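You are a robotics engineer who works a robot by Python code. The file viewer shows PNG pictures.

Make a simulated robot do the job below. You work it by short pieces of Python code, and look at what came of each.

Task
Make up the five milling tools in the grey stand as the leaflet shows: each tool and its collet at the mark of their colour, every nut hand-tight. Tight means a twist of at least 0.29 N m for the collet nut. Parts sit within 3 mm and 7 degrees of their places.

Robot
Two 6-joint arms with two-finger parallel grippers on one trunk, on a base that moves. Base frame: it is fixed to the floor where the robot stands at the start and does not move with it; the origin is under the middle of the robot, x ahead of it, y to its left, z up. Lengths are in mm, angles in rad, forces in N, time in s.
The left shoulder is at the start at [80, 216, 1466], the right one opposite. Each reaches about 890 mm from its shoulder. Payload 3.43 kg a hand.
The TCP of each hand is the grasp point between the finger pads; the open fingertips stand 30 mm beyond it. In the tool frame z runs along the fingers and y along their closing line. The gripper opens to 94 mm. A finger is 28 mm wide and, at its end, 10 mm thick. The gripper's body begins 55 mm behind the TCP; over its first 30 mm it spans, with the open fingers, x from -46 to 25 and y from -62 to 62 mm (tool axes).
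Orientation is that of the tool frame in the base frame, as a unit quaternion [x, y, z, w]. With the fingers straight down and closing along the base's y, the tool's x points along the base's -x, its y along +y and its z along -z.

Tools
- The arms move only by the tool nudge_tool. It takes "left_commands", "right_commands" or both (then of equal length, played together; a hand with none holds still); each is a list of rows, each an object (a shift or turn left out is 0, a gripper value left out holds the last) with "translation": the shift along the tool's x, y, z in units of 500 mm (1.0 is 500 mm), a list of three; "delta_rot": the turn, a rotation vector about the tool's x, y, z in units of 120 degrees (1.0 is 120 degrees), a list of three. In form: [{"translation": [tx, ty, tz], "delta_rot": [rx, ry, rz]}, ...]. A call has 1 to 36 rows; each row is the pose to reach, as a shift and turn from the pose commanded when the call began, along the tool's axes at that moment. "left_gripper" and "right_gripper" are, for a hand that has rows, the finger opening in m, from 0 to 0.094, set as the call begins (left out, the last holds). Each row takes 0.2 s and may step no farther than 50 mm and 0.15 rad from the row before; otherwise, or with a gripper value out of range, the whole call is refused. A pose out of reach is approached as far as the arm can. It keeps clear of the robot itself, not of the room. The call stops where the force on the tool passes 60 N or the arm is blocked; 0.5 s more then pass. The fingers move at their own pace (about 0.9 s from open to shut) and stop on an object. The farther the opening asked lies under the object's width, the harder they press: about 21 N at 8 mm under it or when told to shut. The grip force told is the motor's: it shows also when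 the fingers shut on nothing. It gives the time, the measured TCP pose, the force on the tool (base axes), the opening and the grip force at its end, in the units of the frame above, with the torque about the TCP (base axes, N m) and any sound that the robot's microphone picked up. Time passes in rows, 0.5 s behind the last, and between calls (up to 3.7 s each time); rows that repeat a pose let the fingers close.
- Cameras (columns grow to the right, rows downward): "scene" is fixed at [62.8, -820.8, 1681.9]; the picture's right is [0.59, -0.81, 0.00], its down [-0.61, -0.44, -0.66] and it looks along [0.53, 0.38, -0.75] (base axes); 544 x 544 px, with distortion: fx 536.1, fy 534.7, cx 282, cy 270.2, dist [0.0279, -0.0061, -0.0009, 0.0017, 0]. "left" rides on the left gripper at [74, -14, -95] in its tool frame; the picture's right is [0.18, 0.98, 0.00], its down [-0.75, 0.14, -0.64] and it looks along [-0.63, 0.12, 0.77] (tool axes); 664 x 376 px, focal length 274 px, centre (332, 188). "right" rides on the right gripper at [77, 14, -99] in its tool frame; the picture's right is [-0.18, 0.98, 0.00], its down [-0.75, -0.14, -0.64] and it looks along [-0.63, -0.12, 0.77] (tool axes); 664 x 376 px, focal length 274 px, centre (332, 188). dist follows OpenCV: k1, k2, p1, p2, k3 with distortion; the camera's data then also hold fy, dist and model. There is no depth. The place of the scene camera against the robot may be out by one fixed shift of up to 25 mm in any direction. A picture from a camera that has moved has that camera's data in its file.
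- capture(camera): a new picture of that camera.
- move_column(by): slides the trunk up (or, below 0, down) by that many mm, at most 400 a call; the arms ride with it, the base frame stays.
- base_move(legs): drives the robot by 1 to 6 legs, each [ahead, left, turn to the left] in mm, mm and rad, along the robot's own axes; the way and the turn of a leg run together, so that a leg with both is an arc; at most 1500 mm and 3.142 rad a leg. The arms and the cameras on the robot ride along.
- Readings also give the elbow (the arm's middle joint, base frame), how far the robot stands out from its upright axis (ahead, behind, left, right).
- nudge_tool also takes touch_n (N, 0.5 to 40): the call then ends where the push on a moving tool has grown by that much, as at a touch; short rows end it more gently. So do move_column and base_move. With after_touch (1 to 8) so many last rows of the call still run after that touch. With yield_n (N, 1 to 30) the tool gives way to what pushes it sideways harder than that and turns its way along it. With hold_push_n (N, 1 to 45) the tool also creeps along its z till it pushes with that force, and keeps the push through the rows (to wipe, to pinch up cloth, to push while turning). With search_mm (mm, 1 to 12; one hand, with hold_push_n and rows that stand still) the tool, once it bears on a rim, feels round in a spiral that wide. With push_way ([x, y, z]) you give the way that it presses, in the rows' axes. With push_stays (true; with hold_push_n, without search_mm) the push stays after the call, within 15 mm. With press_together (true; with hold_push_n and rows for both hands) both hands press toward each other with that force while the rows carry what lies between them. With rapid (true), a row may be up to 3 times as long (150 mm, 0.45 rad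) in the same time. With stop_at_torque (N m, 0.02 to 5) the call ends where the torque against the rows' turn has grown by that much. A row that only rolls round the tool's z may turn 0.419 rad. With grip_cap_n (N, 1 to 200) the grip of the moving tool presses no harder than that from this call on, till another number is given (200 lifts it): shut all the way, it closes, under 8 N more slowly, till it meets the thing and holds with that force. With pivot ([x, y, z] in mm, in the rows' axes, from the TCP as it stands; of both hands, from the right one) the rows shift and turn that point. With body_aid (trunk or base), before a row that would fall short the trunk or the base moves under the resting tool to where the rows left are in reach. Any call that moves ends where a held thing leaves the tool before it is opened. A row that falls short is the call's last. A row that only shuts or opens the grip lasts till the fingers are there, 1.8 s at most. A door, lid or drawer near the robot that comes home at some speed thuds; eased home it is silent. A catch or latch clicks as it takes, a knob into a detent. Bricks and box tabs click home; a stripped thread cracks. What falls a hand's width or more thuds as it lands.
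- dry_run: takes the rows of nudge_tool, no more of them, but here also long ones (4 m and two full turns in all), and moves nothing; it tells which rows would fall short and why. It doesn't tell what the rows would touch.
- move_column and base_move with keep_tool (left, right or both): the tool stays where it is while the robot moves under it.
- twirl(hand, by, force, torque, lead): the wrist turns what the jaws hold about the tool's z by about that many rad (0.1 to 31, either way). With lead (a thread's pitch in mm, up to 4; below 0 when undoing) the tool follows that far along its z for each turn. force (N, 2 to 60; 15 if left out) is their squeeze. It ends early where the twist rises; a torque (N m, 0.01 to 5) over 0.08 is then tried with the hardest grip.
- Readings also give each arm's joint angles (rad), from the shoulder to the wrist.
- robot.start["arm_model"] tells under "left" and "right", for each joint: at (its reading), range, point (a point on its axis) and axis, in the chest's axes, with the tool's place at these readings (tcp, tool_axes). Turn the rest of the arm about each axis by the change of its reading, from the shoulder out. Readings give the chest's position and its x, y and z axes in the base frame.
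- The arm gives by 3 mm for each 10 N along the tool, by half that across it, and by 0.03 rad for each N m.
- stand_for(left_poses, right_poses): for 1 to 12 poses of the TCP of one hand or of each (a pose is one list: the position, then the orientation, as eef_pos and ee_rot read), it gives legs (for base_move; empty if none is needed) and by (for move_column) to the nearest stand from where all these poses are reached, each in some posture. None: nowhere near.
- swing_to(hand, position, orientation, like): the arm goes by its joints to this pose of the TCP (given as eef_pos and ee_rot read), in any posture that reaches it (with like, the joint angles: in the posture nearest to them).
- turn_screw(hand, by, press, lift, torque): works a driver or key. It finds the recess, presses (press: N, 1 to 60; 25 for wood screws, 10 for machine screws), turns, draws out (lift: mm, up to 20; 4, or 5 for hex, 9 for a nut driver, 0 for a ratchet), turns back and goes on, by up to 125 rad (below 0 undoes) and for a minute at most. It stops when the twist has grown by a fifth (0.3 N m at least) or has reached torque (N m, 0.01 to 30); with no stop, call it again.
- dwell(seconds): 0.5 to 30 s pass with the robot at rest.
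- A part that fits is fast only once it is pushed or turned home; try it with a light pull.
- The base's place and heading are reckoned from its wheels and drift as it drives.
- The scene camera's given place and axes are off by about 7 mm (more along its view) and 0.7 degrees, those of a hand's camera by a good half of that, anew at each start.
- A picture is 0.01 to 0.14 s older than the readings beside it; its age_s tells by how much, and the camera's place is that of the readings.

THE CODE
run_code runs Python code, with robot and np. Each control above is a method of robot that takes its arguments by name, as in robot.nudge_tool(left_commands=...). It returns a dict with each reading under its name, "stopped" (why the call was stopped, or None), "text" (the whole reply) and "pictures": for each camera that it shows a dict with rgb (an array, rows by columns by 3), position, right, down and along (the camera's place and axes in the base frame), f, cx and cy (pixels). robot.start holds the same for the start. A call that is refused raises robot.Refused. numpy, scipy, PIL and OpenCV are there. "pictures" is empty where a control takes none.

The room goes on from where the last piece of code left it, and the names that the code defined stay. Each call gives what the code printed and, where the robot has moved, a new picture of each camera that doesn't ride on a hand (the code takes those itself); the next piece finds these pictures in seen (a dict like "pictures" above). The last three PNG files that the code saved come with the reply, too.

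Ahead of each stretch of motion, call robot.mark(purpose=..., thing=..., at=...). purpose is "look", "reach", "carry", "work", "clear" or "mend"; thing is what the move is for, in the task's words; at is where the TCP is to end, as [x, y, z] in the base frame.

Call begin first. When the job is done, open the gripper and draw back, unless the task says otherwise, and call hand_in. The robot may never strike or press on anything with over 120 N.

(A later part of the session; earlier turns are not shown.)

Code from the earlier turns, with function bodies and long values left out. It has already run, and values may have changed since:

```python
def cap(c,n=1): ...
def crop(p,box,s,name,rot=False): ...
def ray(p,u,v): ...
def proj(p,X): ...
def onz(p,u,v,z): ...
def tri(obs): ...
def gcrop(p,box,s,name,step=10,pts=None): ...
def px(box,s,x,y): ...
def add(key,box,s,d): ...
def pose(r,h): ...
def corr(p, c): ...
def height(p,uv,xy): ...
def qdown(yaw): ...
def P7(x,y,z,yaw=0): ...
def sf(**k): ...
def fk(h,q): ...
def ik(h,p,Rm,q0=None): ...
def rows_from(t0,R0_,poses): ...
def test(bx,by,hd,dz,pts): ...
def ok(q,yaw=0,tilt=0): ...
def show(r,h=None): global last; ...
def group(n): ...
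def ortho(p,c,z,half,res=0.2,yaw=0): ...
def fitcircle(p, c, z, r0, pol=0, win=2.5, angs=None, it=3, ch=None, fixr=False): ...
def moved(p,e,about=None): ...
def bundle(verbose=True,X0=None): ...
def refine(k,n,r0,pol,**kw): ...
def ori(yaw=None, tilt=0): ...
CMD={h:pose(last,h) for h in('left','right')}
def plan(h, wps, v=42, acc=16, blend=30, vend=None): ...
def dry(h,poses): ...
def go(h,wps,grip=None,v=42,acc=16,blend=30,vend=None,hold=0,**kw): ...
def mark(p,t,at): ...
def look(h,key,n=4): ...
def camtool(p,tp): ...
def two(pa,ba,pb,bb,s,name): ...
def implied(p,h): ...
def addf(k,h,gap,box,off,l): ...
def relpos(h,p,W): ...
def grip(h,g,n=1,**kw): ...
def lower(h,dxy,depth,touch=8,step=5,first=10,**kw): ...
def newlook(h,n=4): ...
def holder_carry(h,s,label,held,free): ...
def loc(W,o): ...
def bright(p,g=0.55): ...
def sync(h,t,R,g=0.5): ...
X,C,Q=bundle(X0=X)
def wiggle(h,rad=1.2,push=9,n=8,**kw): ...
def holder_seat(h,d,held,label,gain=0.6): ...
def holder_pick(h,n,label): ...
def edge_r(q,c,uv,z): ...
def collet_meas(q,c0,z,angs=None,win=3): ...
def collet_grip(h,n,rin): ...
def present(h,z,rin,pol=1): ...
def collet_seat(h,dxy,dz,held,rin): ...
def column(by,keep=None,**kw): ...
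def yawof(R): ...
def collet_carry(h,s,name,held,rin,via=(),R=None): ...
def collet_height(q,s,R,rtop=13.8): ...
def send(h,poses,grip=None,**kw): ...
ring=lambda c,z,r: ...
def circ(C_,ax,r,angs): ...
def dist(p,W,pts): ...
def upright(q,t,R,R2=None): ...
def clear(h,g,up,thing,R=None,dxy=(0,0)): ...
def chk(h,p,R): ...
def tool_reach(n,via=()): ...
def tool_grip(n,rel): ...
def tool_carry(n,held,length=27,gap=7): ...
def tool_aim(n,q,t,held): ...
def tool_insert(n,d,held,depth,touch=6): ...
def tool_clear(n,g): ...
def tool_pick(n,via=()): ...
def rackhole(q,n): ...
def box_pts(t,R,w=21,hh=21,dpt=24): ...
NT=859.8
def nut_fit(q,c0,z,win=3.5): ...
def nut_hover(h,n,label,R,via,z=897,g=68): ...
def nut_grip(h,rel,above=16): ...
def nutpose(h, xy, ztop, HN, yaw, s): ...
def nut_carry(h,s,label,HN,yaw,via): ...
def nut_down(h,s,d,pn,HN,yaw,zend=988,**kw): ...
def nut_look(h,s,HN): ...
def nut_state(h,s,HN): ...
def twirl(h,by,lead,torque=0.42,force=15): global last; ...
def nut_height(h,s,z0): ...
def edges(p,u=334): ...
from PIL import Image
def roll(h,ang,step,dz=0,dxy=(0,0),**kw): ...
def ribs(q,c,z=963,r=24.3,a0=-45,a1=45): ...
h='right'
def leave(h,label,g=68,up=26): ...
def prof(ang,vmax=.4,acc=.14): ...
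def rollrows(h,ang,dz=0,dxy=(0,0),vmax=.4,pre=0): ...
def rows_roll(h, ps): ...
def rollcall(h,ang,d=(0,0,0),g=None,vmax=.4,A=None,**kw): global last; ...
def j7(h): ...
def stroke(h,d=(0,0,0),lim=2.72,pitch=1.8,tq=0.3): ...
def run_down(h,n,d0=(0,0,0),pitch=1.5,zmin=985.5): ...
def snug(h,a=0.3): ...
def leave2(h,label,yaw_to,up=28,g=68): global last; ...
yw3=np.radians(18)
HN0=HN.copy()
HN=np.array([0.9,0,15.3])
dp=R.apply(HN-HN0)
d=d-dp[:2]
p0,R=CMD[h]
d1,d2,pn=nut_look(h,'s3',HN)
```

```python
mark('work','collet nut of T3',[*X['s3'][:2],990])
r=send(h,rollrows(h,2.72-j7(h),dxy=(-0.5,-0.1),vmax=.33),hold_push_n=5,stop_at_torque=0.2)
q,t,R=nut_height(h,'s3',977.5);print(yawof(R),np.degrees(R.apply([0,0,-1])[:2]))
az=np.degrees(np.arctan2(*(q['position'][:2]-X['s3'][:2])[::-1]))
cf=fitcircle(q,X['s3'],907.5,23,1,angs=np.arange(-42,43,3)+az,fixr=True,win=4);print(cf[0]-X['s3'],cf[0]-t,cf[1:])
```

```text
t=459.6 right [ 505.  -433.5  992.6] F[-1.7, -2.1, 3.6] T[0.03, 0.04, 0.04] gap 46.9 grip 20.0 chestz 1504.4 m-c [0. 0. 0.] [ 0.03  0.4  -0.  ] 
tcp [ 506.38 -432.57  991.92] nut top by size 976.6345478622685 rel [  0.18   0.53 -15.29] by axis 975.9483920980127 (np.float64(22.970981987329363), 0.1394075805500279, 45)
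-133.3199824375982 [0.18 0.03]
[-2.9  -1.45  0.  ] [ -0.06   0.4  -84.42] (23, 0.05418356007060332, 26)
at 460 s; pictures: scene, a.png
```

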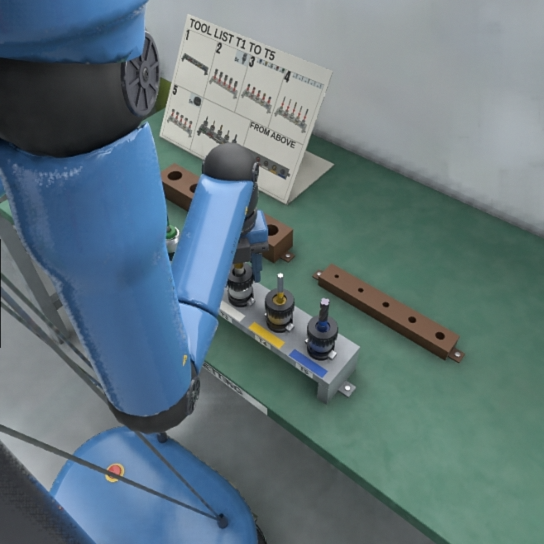

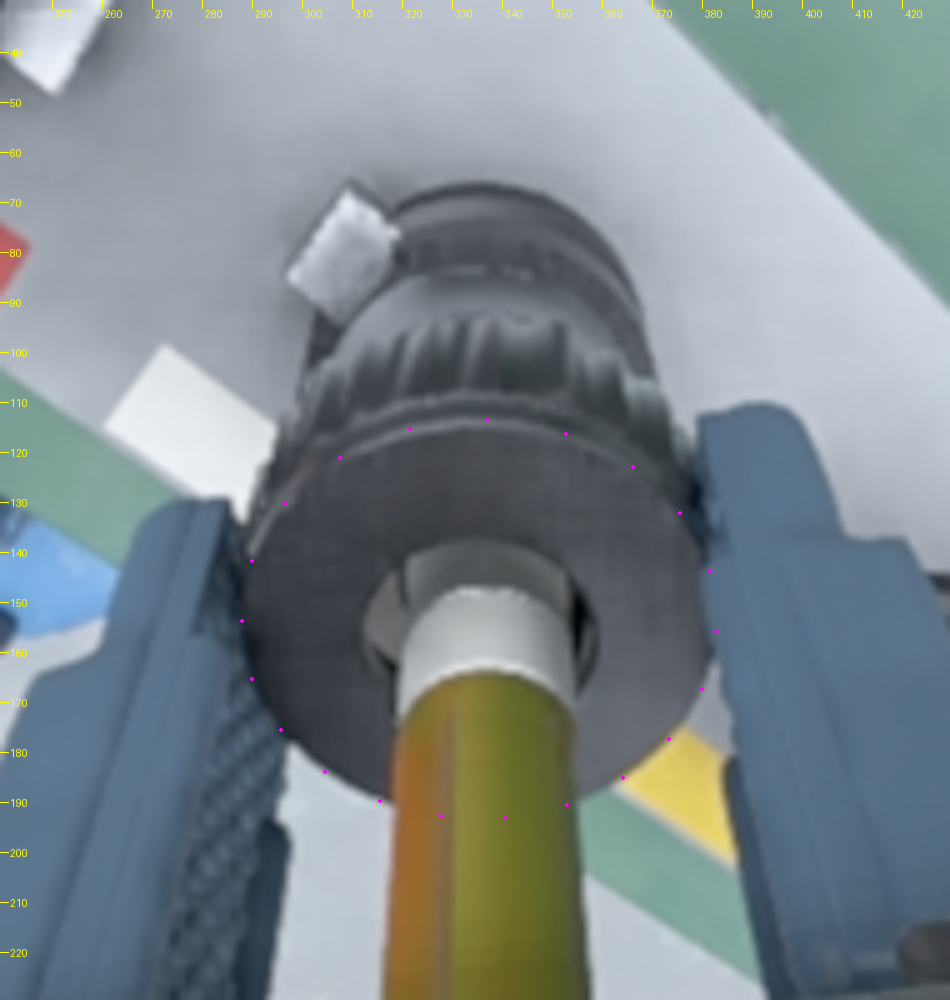

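```python
def run_down2(h,dzs,dxy=(0,0)):
    dxy=np.array(dxy,float)
    for dz in dzs:
        r=stroke(h,np.r_[dxy,dz],pitch=1.5)
        if r['stopped']: return True
        F=np.array(r[h+'_wrist_force']);assert np.abs(F).max()<12
        dxy=np.clip(F[:2]*.1,-.6,.6)
    return False
done=run_down2(h,[1.4,0.7,0.7],(-0.1,-0.2));print(done)
q,t,R=nut_height(h,'s3',974)
```

```text
t=464.6 [ 505.  -433.   992.3] j7 -2.724 F[0.1, 0.3, -0.3] T[-0.01, 0.01, 0.01] gap 57.5 grip 0.0 tilt [-0.11  0.  ] 
t=468.9 [ 507.1 -432.   989.2] j7 2.73 F[3.3, 0.1, -0.2] T[0.01, -0.02, 0.06] gap 46.7 grip 21.2 tilt [-0.17 -0.2 ] 
t=472.9 [ 506.7 -433.   992.1] j7 -2.726 F[-0.4, 0.1, 0.5] T[0.0, 0.0, -0.02] gap 57.9 grip 0.0 tilt [0.34 0.11] 
t=477.2 [ 506.9 -432.   989.9] j7 2.721 F[-1.1, 0.4, 0.6] T[0.0, -0.04, 0.05] gap 46.7 grip 20.6 tilt [0.11 0.05] 
t=481.4 [ 507.1 -432.5  991. ] j7 -2.723 F[-0.3, 0.2, 0.8] T[0.0, 0.0, 0.03] gap 57.5 grip 0.1 tilt [0.12 0.11] 
t=485.6 [ 507.8 -431.8  990. ] j7 2.719 F[1.4, 1.5, 0.0] T[-0.01, -0.05, 0.06] gap 46.6 grip 21.2 tilt [0.11 0.05] 
False
tcp [ 508.41 -431.61  989.67] nut top by size 973.3167401393617 rel [ -1.09  -0.85 -16.35] by axis 975.3455308148984 (np.float64(23.01030313457725), 0.09015943884912758, 49)
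at 486 s; pictures: scene, a.png
```

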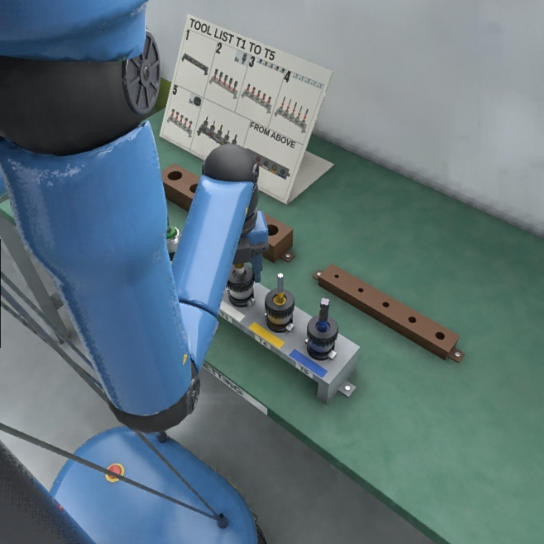

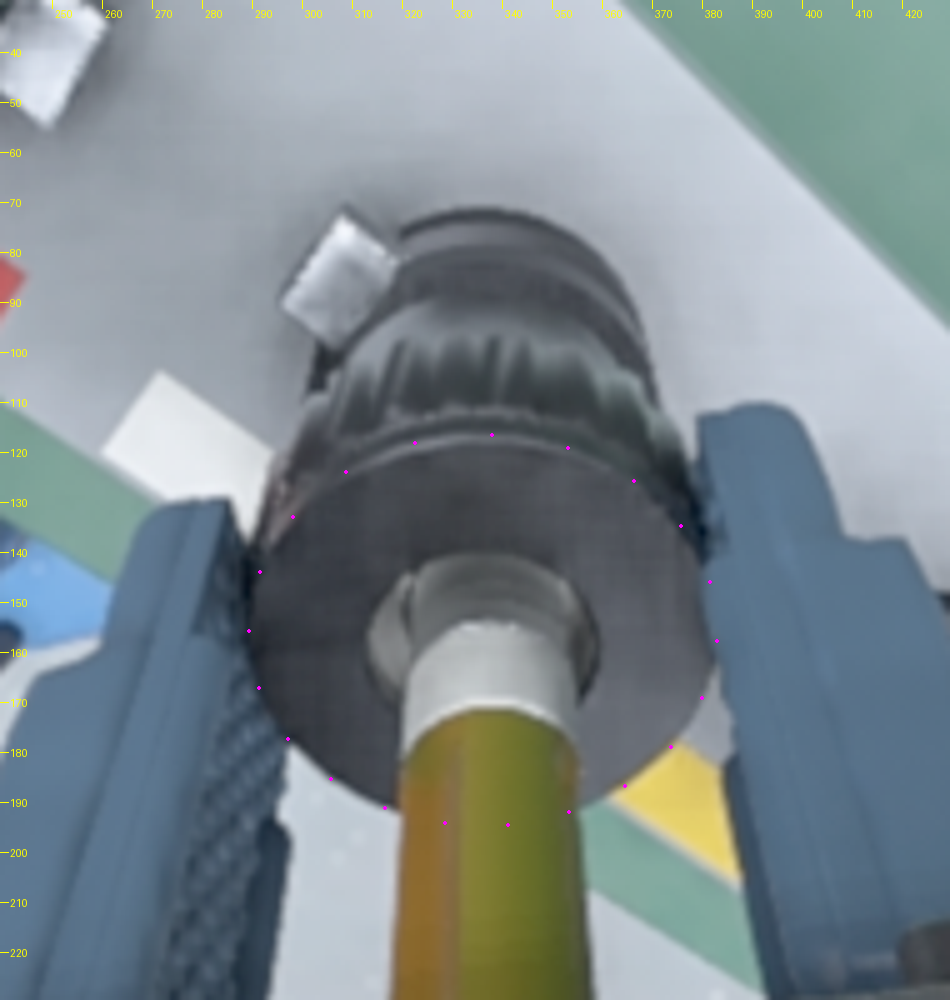

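```python
done=run_down2(h,[1.1,0.9],(0,0));print(done)
if done: tq=snug(h,.34)
q,t,R=nut_height(h,'s3',972.5)
```

```text
t=489.6 [ 507.9 -432.1  991.8] j7 -2.723 F[-0.2, 0.6, -0.4] T[0.0, 0.0, -0.02] gap 57.5 grip 0.1 tilt [ 0.23 -0.  ] 
t=494.4 [ 507.5 -431.6  990.7] j7 2.724 F[0.9, 0.7, 0.4] T[0.0, 0.03, -0.01] gap 46.6 grip 20.4 tilt [-0.11 -0.05] 
t=498.9 [ 507.  -432.2  990.9] j7 -2.717 F[-0.2, 0.0, 0.0] T[-0.01, -0.04, 0.03] gap 57.9 grip 0.1 tilt [-0.   -0.23] 
t=501.1 [ 507.3 -432.   990.9] j7 -1.47 F[-0.9, 0.0, 0.6] T[0.0, -0.01, -0.24] gap 46.6 grip 20.9 tilt [-0.16 -0.02] stopped in row 7 (right hand): the torque grew by the amount asked; the commanded pose is now the measured one
True
t=503.3 [ 507.  -432.3  991.3] j7 -1.15 F[-1.7, -0.4, 0.6] T[-0.08, 0.01, 0.44] gap 46.7 grip 21.1 tilt [0.   0.32] 
tcp [ 506.91 -431.13  991.93] nut top by size 978.6477771031363 rel [ -0.81  -3.21 -13.28] by axis 973.580024137188 (np.float64(24.44042650538135), 0.23883943017585985, 40)
at 503 s; pictures: scene, a.png
```

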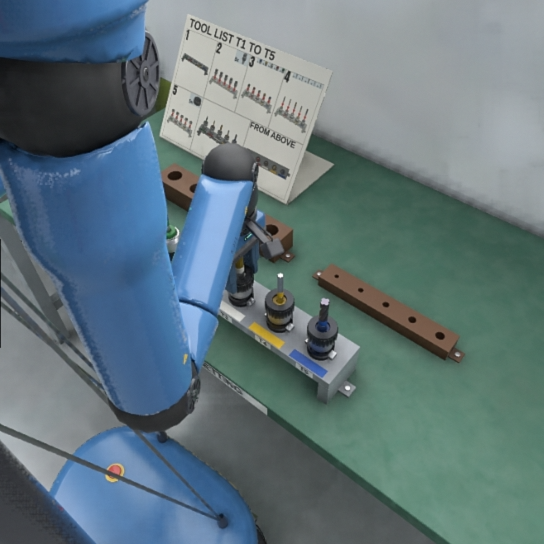

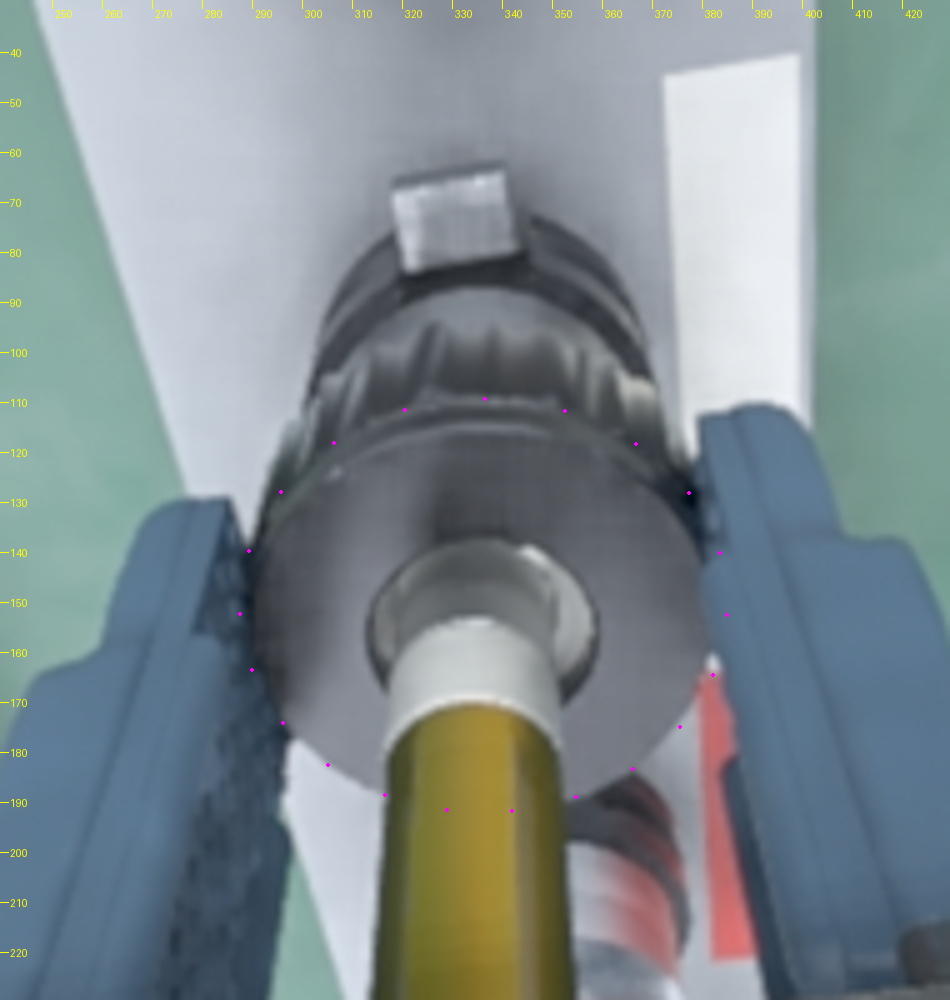

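```python
leave2(h,'T3',np.radians(10))
p0,R=CMD[h];e=np.array([625,-600,1025.])
mark('clear','collet nut of T3',e)
go(h,[(p0+[75,12,4],ori(np.radians(6))),(e,ori(np.radians(-8)))],blend=32)
k,q,t,R=newlook(h,6);Image.fromarray(q['rgb']).resize((1328,752),Image.LANCZOS).save('b.png')
h='left'
k,q,t,R_=newlook(h);sync(h,t,R_,.5)
c=nut_fit(q,X['nB'],NT,4.5);rel=c[0]-t;print('rel',rel,c[1:],t,CMD[h][0],yawof(CMD[h][1]));gcrop(q,(240,20,430,200),5,'a.png',pts=proj(q,ring(c[0],NT,c[1])))
```

```text
t=506.3 stopped=None chest=[155.7, -329.9, 1504.0]
 right: [ 508.6 -432.1 1019. ] rot(deg)[ 0.11 -0.23 10.1 ] F[-0.2, -0.3, -0.1] T[0.0, -0.01, 0.0] gap 67.7 grip 0.1
  right joints allow a turn about the tool's z of: [2.793, -3.142]
t=508.2 right [ 625.2 -598.7 1025.9] F[0.4, -0.1, 0.1] T[-0.01, 0.01, -0.02] gap 67.7 grip 0.0 chestz 1504.0 m-c [0.2 1.3 0.9] [0.24 0.21 0.2 ] 
rel [ -2.38  -0.83 -88.46] (np.float64(11.898867053077735), 0.08888252024963172, 72) [579.28  27.58 948.26] [579.54  28.02 947.29] -3.012775237283361
at 508 s; pictures: scene, b.png, a.png
```

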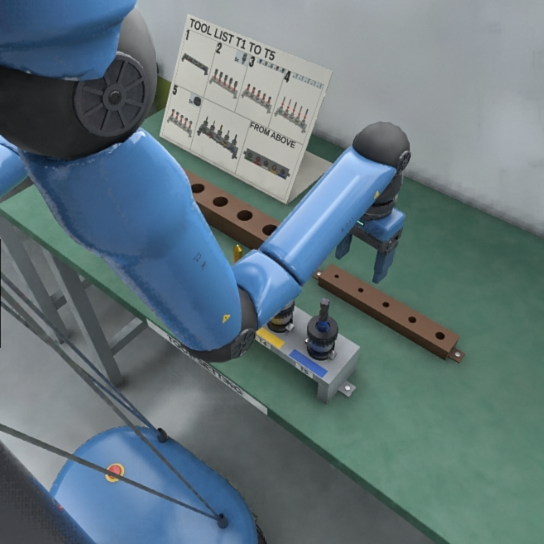

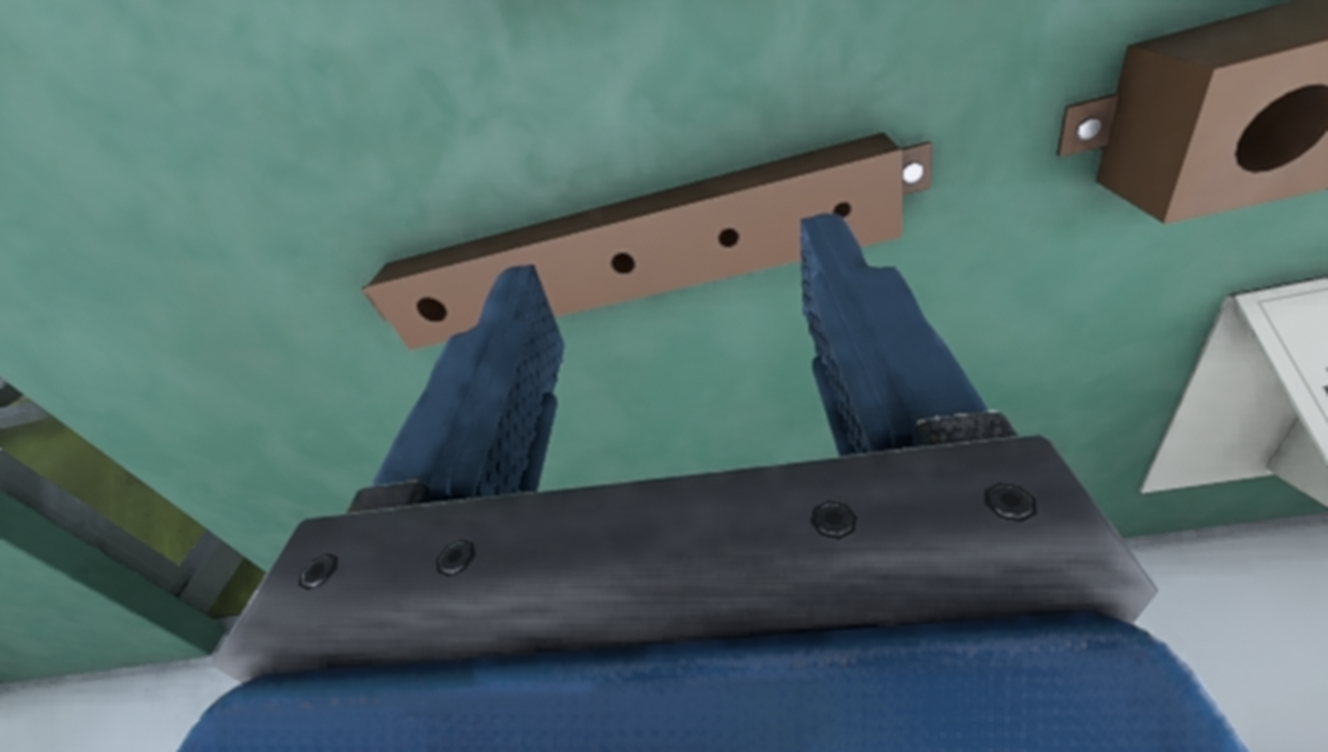

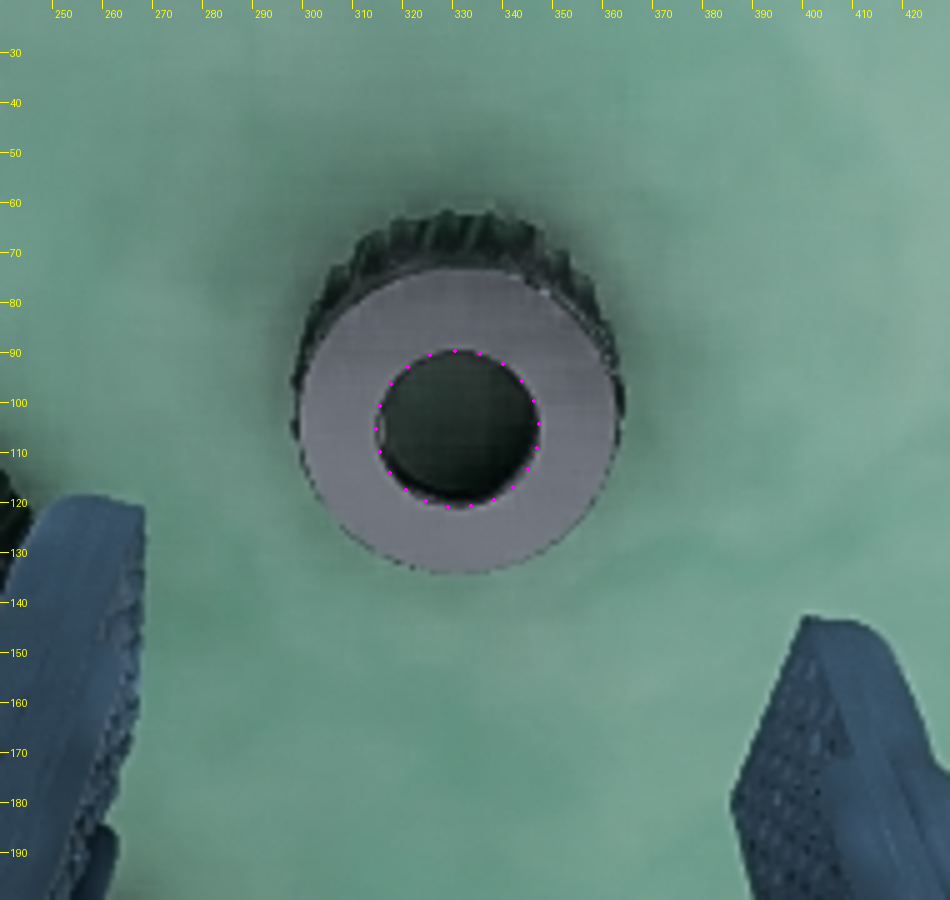

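```python
p0,R=CMD[h];e=p0+[rel[0],rel[1],rel[2]+16.5];mark('reach','collet nut for T2',e)
go(h,[(e,None)],grip=66,v=24,acc=10,vend=6)
k,q,t,R_=newlook(h,6);sync(h,t,R_,.4)
c=nut_fit(q,t,NT,4);rel=c[0]-t;print('rel',rel,c[1:],t);gcrop(bright(q,.8),(250,70,420,230),6,'a.png',pts=proj(q,ring(c[0],NT,c[1])))
```

```text
t=509.7 left [576.9  27.4 877. ] F[0.0, 0.5, 0.7] T[-0.01, 0.0, 0.05] gap 65.9 grip 0.0 chestz 1504.0 m-c [-0.26  0.21  1.67] [ 0.01 -0.04  0.03] 
rel [ -0.54  -1.28 -16.56] (np.float64(11.824325976587932), 0.05194579272142086, 72) [577.52  28.05 876.36]
at 510 s; pictures: scene, a.png
```

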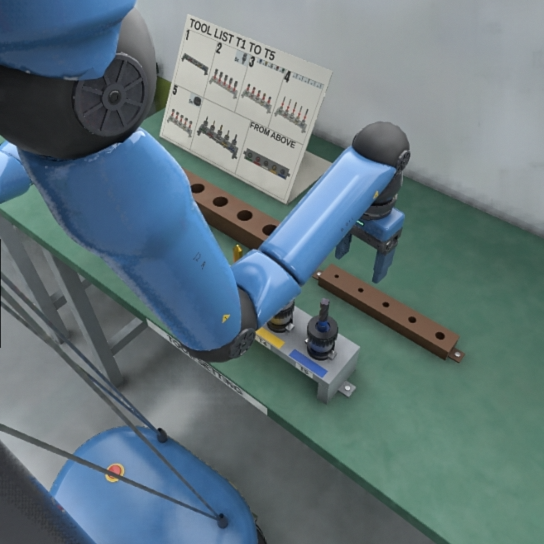

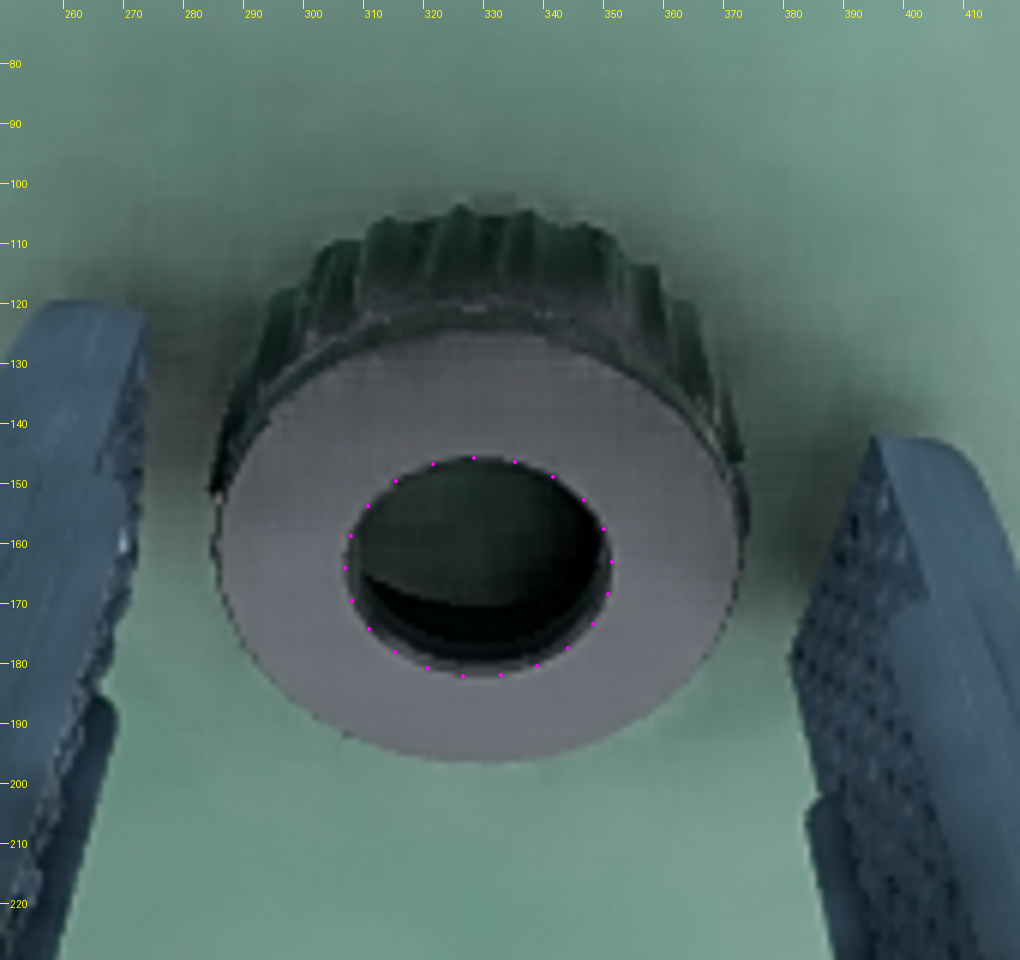

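```python
r=grip(h,36);assert 44<r[h+'_finger_gap']<53
k,q,t,R_=newlook(h,6);sync(h,t,R_,.3)
c=nut_fit(q,t,NT);held=c[0]-t;print('held',held,c[1:]);gcrop(bright(q,.7),(250,70,420,230),6,'c.png',pts=proj(q,ring(c[0],NT,c[1])))
HN=R_.inv().apply(held);print(HN);assert 13<HN[2]<19 and np.linalg.norm(HN[:2])<2.5
p0=CMD[h][0];yw2=np.radians(-33)
d,pn=nut_carry(h,'s2','T2',HN,yw2,[(np.r_[p0[:2]+[3,-6],965],None),(np.r_[600,-190,1074],ori(np.radians(-20),np.radians(8)))])
print(d,pn)
```

```text
t=510.5 left [576.4  26.9 876.9] F[0.4, -0.8, 0.1] T[0.04, -0.04, 0.02] gap 46.7 grip 20.8 chestz 1504.0 m-c [-0.91 -0.63  1.16] [-0.08 -0.14  0.03] 
held [ -0.34   0.38 -15.69] (np.float64(11.780937730777824), 0.07917379899316224, 72)
[ 0.38  0.35 15.69]
t=514.3 left [ 516.1 -343.7 1083.6] F[-0.9, -0.2, -1.0] T[0.03, 0.02, 0.01] gap 46.7 grip 21.1 chestz 1504.0 m-c [ 3.9  -1.78  1.6 ] [-0.02  0.03  0.09] 
holder [ 1.19 -1.9  52.31] (0.09404723135959259, 45) collet [ 0.59 -0.98 60.51] (0.10222829289105917, 49) nut [ 518.02 -344.98 1068.55] corr [-2.37  0.11] [-2.96  1.03]
[-2.66  0.57] [ 518.02 -344.98 1068.55]
at 514 s; pictures: scene, c.png, a.png
```

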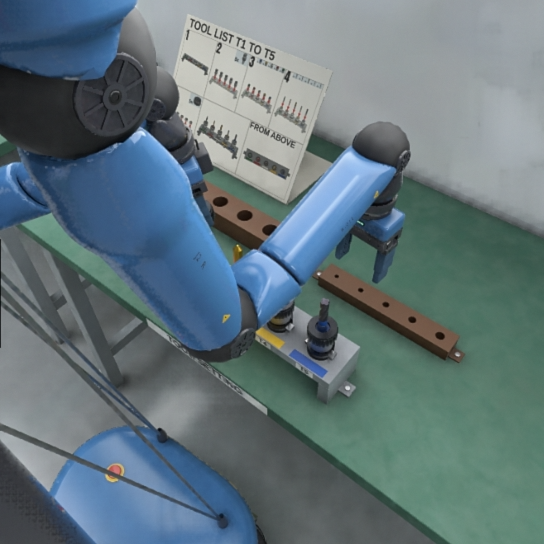

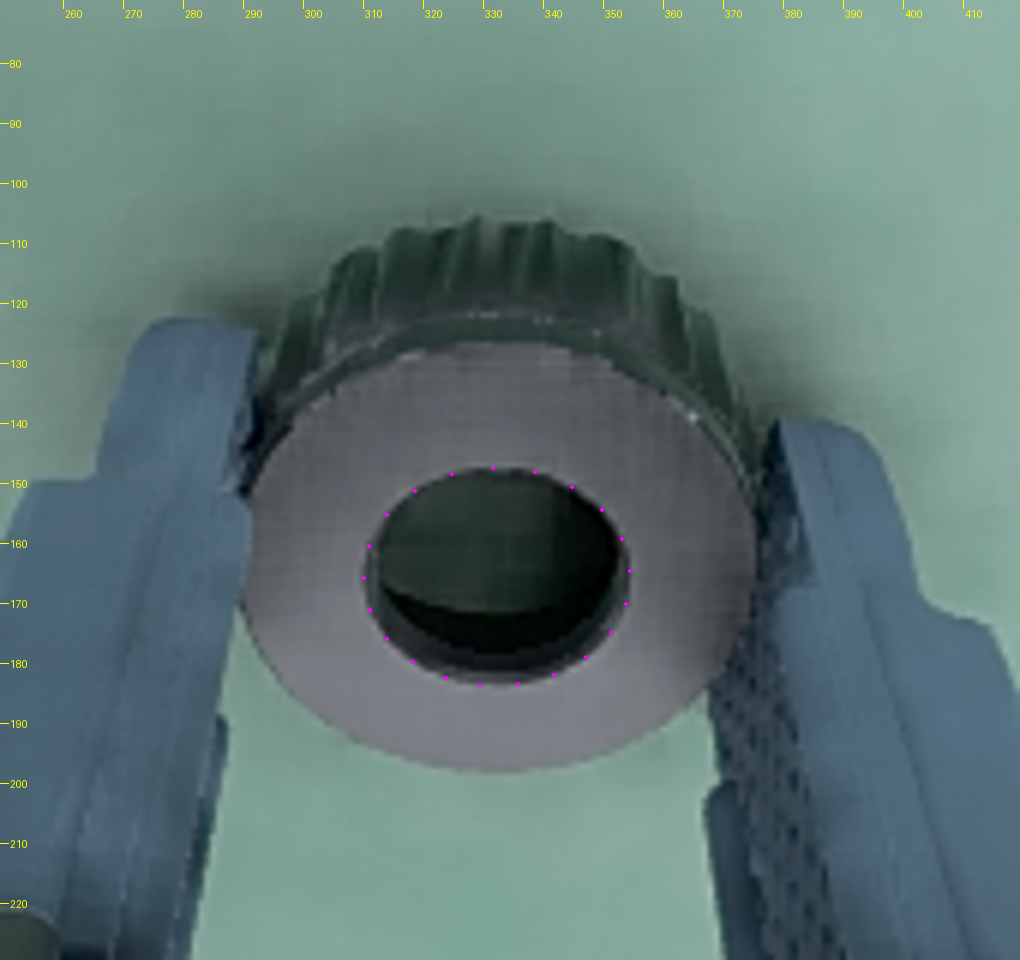

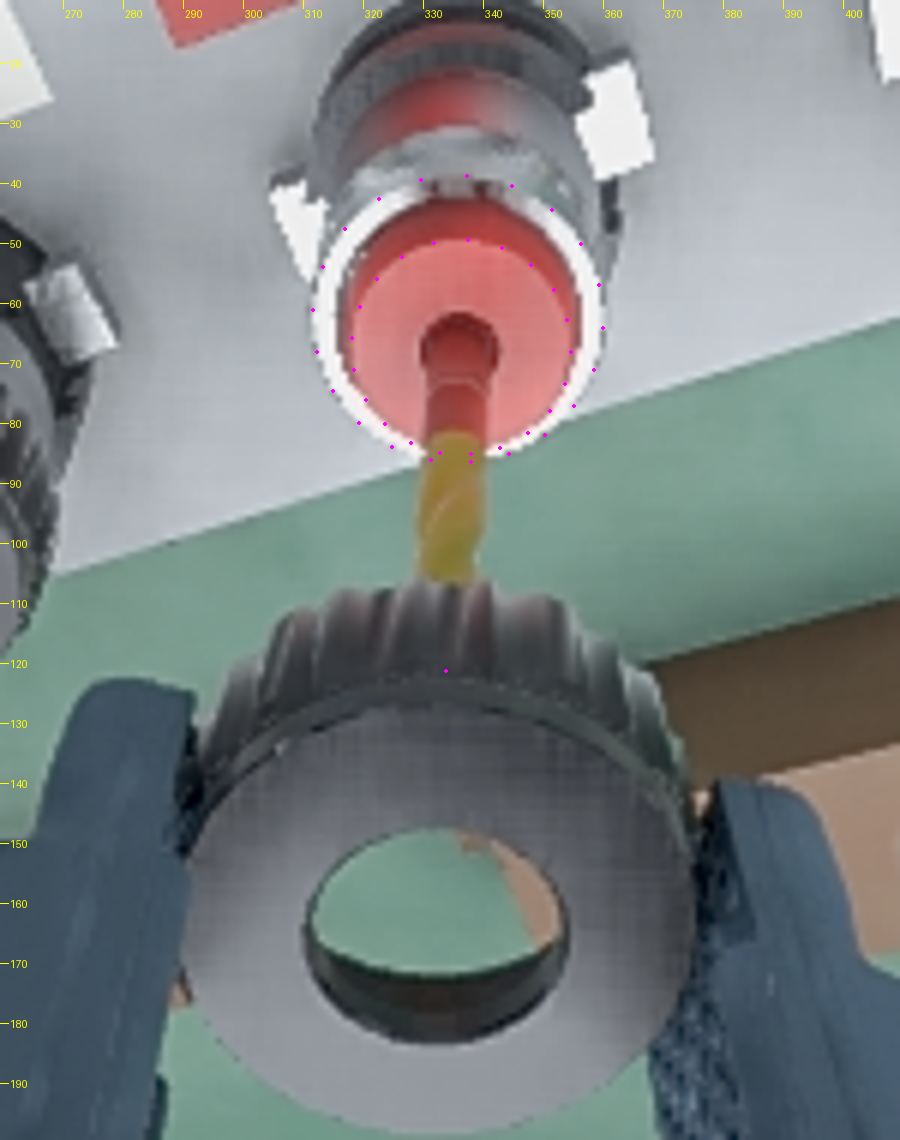

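```python
d1,d2,pn=nut_down(h,'s2',d*.35,pn,HN,yw2,zend=989);print(j7(h),last['left_joint angles'])
```

```text
t=516.5 left [ 515.2 -345.1 1002.5] F[-0.2, 0.1, -1.2] T[0.01, 0.0, -0.01] gap 46.7 grip 21.3 chestz 1504.0 m-c [ 0.12 -1.02 -0.96] [ 0.22 -0.07  0.01] 
flange [0.94 0.71 0.01] (0.05576008938082211, 29) nut [ -0.05   0.68 -15.69] (np.float64(22.933856944869095), 0.1388702510342732, 43) top z 985.6503641429966 flange-nut [0.13 0.39] flange-tcp [0.08 1.07] tilt [-0.04 -0.21]
0.117 [-0.693, 0.033, 0.0, 1.854, -0.003, -1.888, 0.117]
at 517 s; pictures: scene, a.png
```

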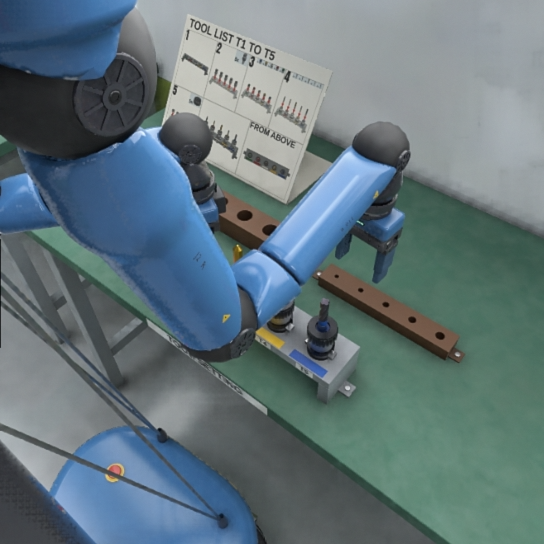

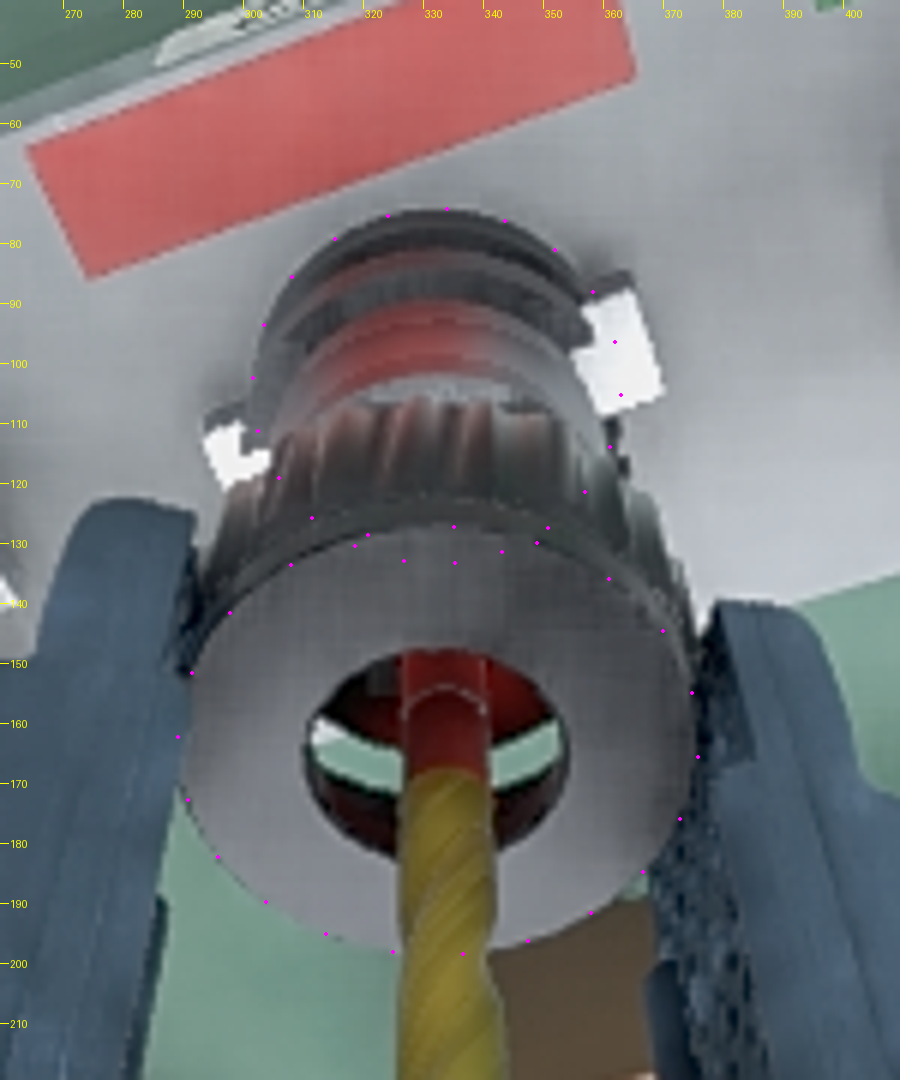

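```python
r=lower(h,[0.2,0.5],15,touch=6,step=3,first=3)
d1,d2,pn=nut_look(h,'s2',HN);print(j7(h))
print(dry(h,rollrows(h,2.72-j7(h),vmax=.33)))
print(robot.dry_run(left_commands=rows_roll(h,rollrows(h,-2.72-j7(h))))['text'])
```

```text
t=518.0 left [ 513.6 -345.8  994.2] F[0.0, -0.9, -1.1] T[-0.07, 0.02, 0.01] gap 46.7 grip 21.1 chestz 1503.9 m-c [-1.78 -2.52  0.  ] [ 0.03 -0.02 -0.05] stopped in row 5 (left hand): the force on the tool changed by as much as was asked; the commanded pose now lies on the row's line, as far along as the tool got
flange [1.15 0.13 0.01] (0.035806796299166166, 29) nut [ -0.09   0.62 -15.69] (np.float64(22.911688412734055), 0.08952057440081873, 43) top z 978.797987978667 flange-nut [ 0.56 -0.23] flange-tcp [0.47 0.39] tilt [-0.13 -0.14]
0.117
every row is in reach
every row is in reach
at 518 s; pictures: scene, a.png
```

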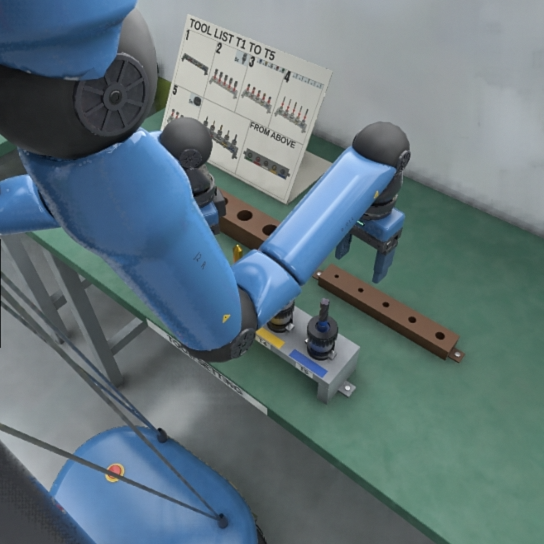

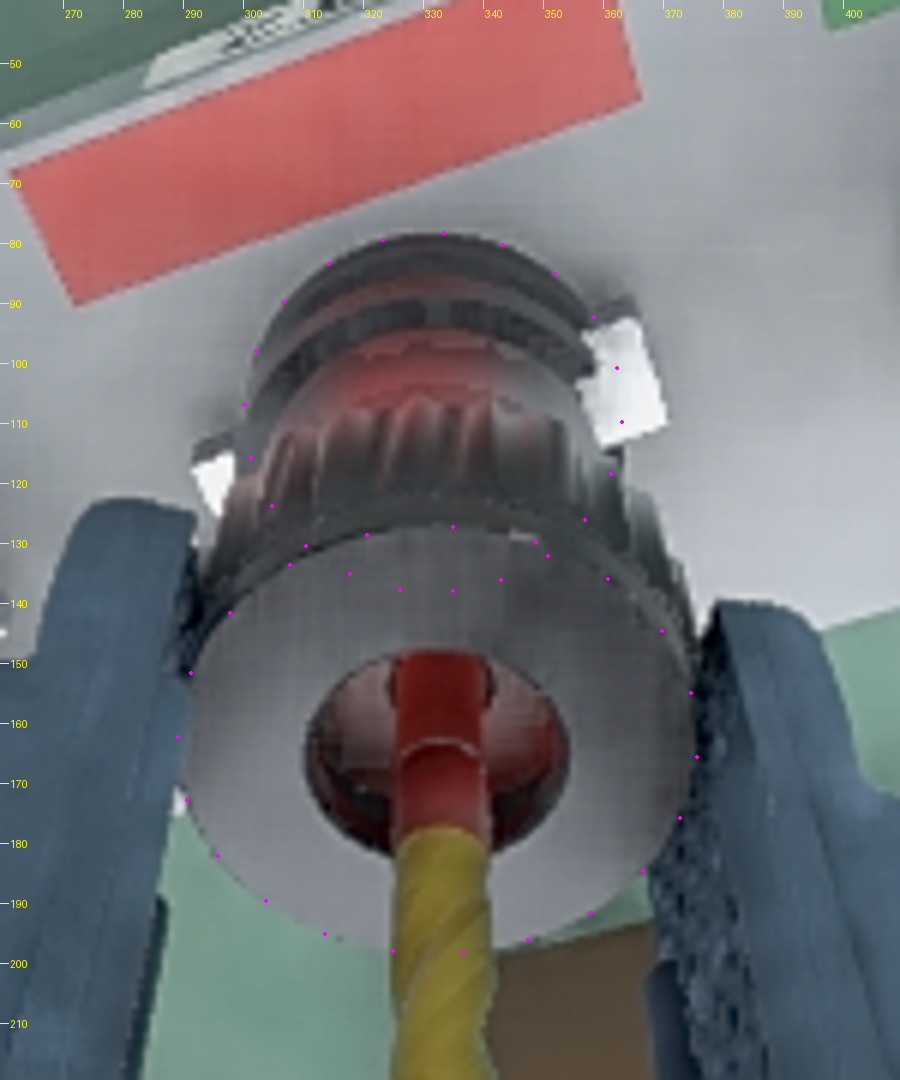

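```python
mark('work','collet nut of T2',[*X['s2'][:2],989])
r=send(h,rollrows(h,2.72-j7(h),vmax=.33),hold_push_n=5,stop_at_torque=0.2)
q,t,R=nut_height(h,'s2',978);print(yawof(R),np.degrees(R.apply([0,0,-1])[:2]))
az=np.degrees(np.arctan2(*(q['position'][:2]-X['s2'][:2])[::-1]))
cf=fitcircle(q,X['s2'],907.5,23,1,angs=np.arange(-42,43,3)+az,fixr=True,win=4);print(cf[0]-X['s2'],cf[0]-t,cf[1:])
```

```text
t=520.5 left [ 511.7 -344.2  994.3] F[-3.1, 1.0, 4.6] T[-0.02, 0.01, 0.04] gap 46.7 grip 20.9 chestz 1504.6 m-c [0. 0. 0.] [-0.33  0.18  0.01] 
tcp [ 511.25 -342.97  993.9 ] nut top by size 977.9036568829575 rel [  0.47  -0.32 -15.99] by axis 977.3215505220837 (np.float64(23.13122458815522), 0.10932971061608043, 47)
177.78716318779087 [ 0.16 -0.04]
[-3.59 -0.31  0.01] [ -0.38  -0.31 -86.4 ] (23, 0.06225438782202275, 29)
at 520 s; pictures: scene, a.png
```

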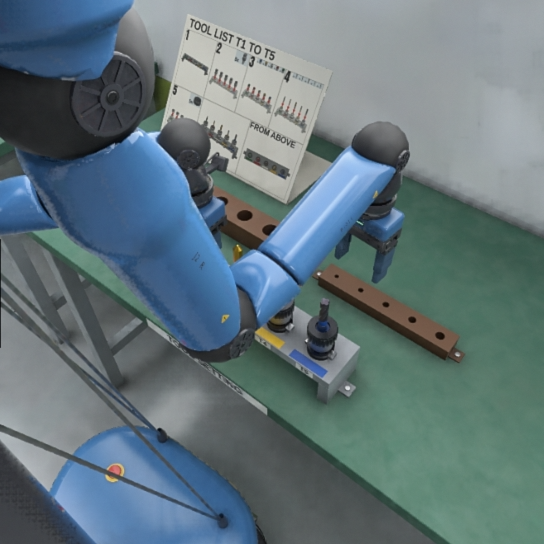

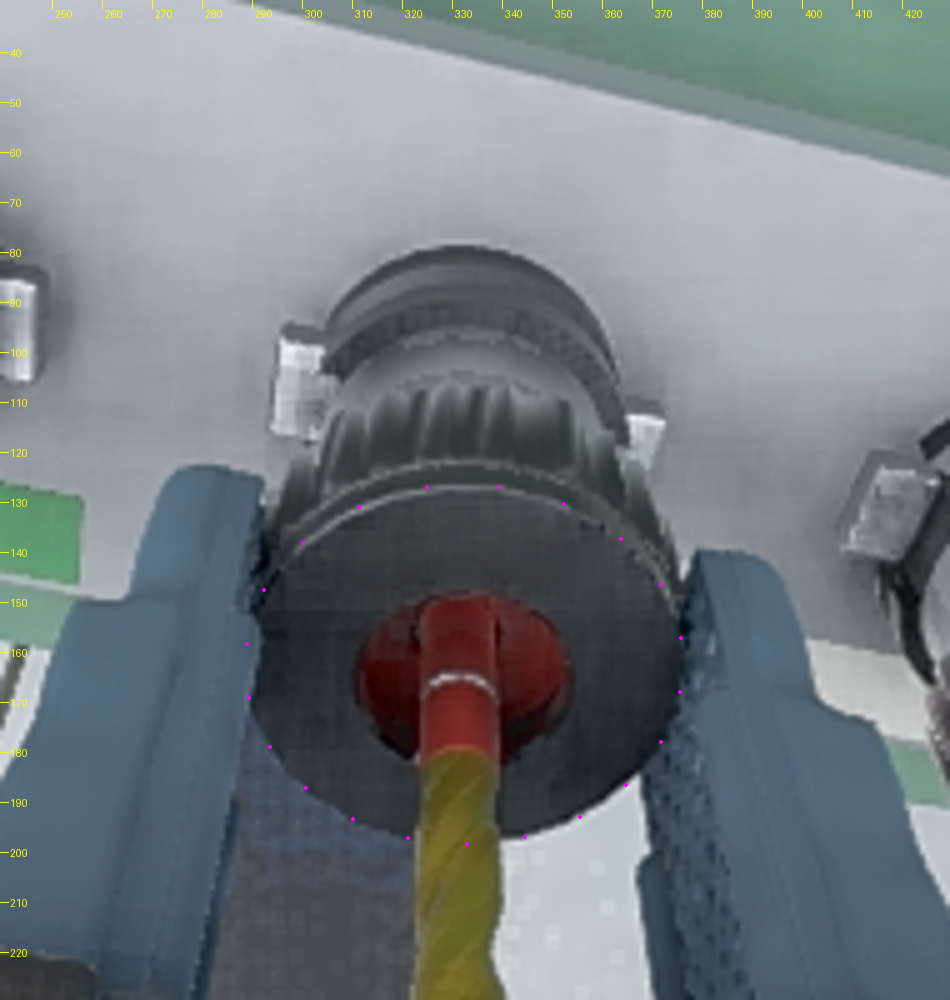

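```python
done=run_down2(h,[1.4,0.3,0.3],(-0.8,0.2));print(done)
q,t,R=nut_height(h,'s2',974)
```

```text
t=522.5 [ 511.1 -344.2  995.5] j7 -2.258 F[0.3, -0.3, -0.2] T[0.03, 0.01, -0.01] gap 57.7 grip 0.0 tilt [0.1  0.13] 
Traceback (most recent call last):
  File "code127", line 1, in <module>
    done=run_down2(h,[1.4,0.3,0.3],(-0.8,0.2));print(done)
  File "code119", line 4, in run_down2
    r=stroke(h,np.r_[dxy,dz],pitch=1.5)
  File "code107", line 19, in stroke
    a=lim-j7(h);return rollcall(h,a,(0,0,-pitch*a/2/np.pi),g=36,stop_at_torque=tq)
                       ~~~~~~~~^^^^^^^^^^^^^^^^^^^^^^^^^^^^^^^^^^^^^^^^^^^^^^^^^^^
  File "code107", line 7, in rollcall
    tx=robot.dry_run(**{h+'_commands':rows})['text'];assert 'every row' in tx,tx
                                                            ^^^^^^^^^^^^^^^^^
AssertionError: left hand would fall short: row 5, 6, 7, 8, 9, 10, 11, 12, 13 (row 5: joint 6 at its end (1 is at the shoulder); short by 2.0 mm and 0.367 rad; another posture of the arm reaches the last pose; with body_aid the robot looks for a place from which the rows are in reach)
at 522 s; pictures: scene
```

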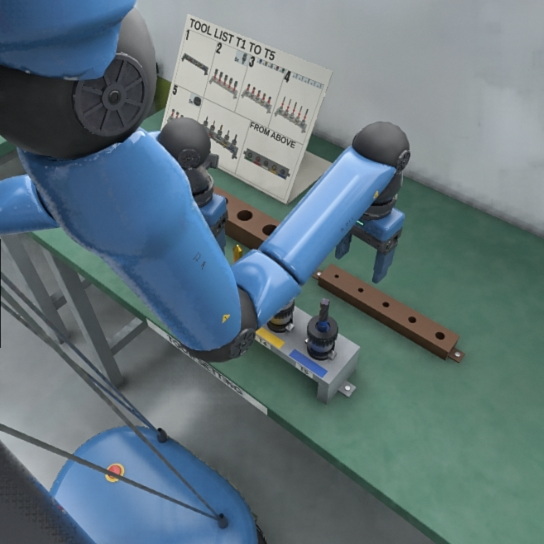

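```python
def j7(h): return last[h+'_joint angles'][-1]*(1 if h=='right' else -1)
print(j7(h),[l for l in last['text'].split('\n') if 'allow' in l])
rollcall(h,-2.72-j7(h))
a=2.72-j7(h);r=rollcall(h,a,(0,0,-1.5*a/2/np.pi),g=36,stop_at_torque=.3)
F=np.array(r[h+'_wrist_force'])
if not r['stopped'] and np.abs(F).max()<10:
    done=run_down2(h,[0.0,0.0],np.clip(F[:2]*.1,-.6,.6));print(done)
q,t,R=nut_height(h,'s2',974)
```

```text
2.258 ["left joints allow a turn about the tool's z of: [0.698, -5.236]"]
t=525.8 [ 514.1 -343.2  994.4] j7 2.721 F[-0.1, 0.7, -0.7] T[-0.01, -0.01, -0.02] gap 57.7 grip 0.1 tilt [ 0.33 -0.34] 
t=529.9 [ 512.8 -343.7  993.3] j7 -2.721 F[0.4, 0.1, 3.7] T[0.0, 0.03, 0.05] gap 47.0 grip 21.4 tilt [-0.21  0.14] 
t=534.2 [ 512.4 -343.6  992.9] j7 2.723 F[0.1, -0.2, 0.2] T[0.0, -0.02, 0.04] gap 58.0 grip 0.1 tilt [ 0.35 -0.08] 
t=538.4 [ 512.4 -343.9  991.5] j7 -2.728 F[1.0, -1.6, 0.8] T[0.04, -0.01, 0.02] gap 46.8 grip 20.6 tilt [0.24 0.08] 
t=542.6 [ 512.5 -344.1  991.7] j7 2.723 F[1.6, 0.0, 0.2] T[0.0, 0.02, 0.02] gap 57.9 grip 0.1 tilt [ 0.35 -0.08] 
t=546.9 [ 513.3 -342.7  988.7] j7 -2.719 F[-2.5, 0.6, -0.2] T[-0.07, -0.02, 0.0] gap 46.4 grip 21.3 tilt [0.14 0.21] 
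False
tcp [ 513.4  -343.65  988.87] nut top by size 973.2257709228137 rel [ -2.43  -0.07 -15.64] by axis 976.5056006258803 (np.float64(22.998713791300574), 0.11296437875006404, 49)
at 547 s; pictures: scene, a.png
```

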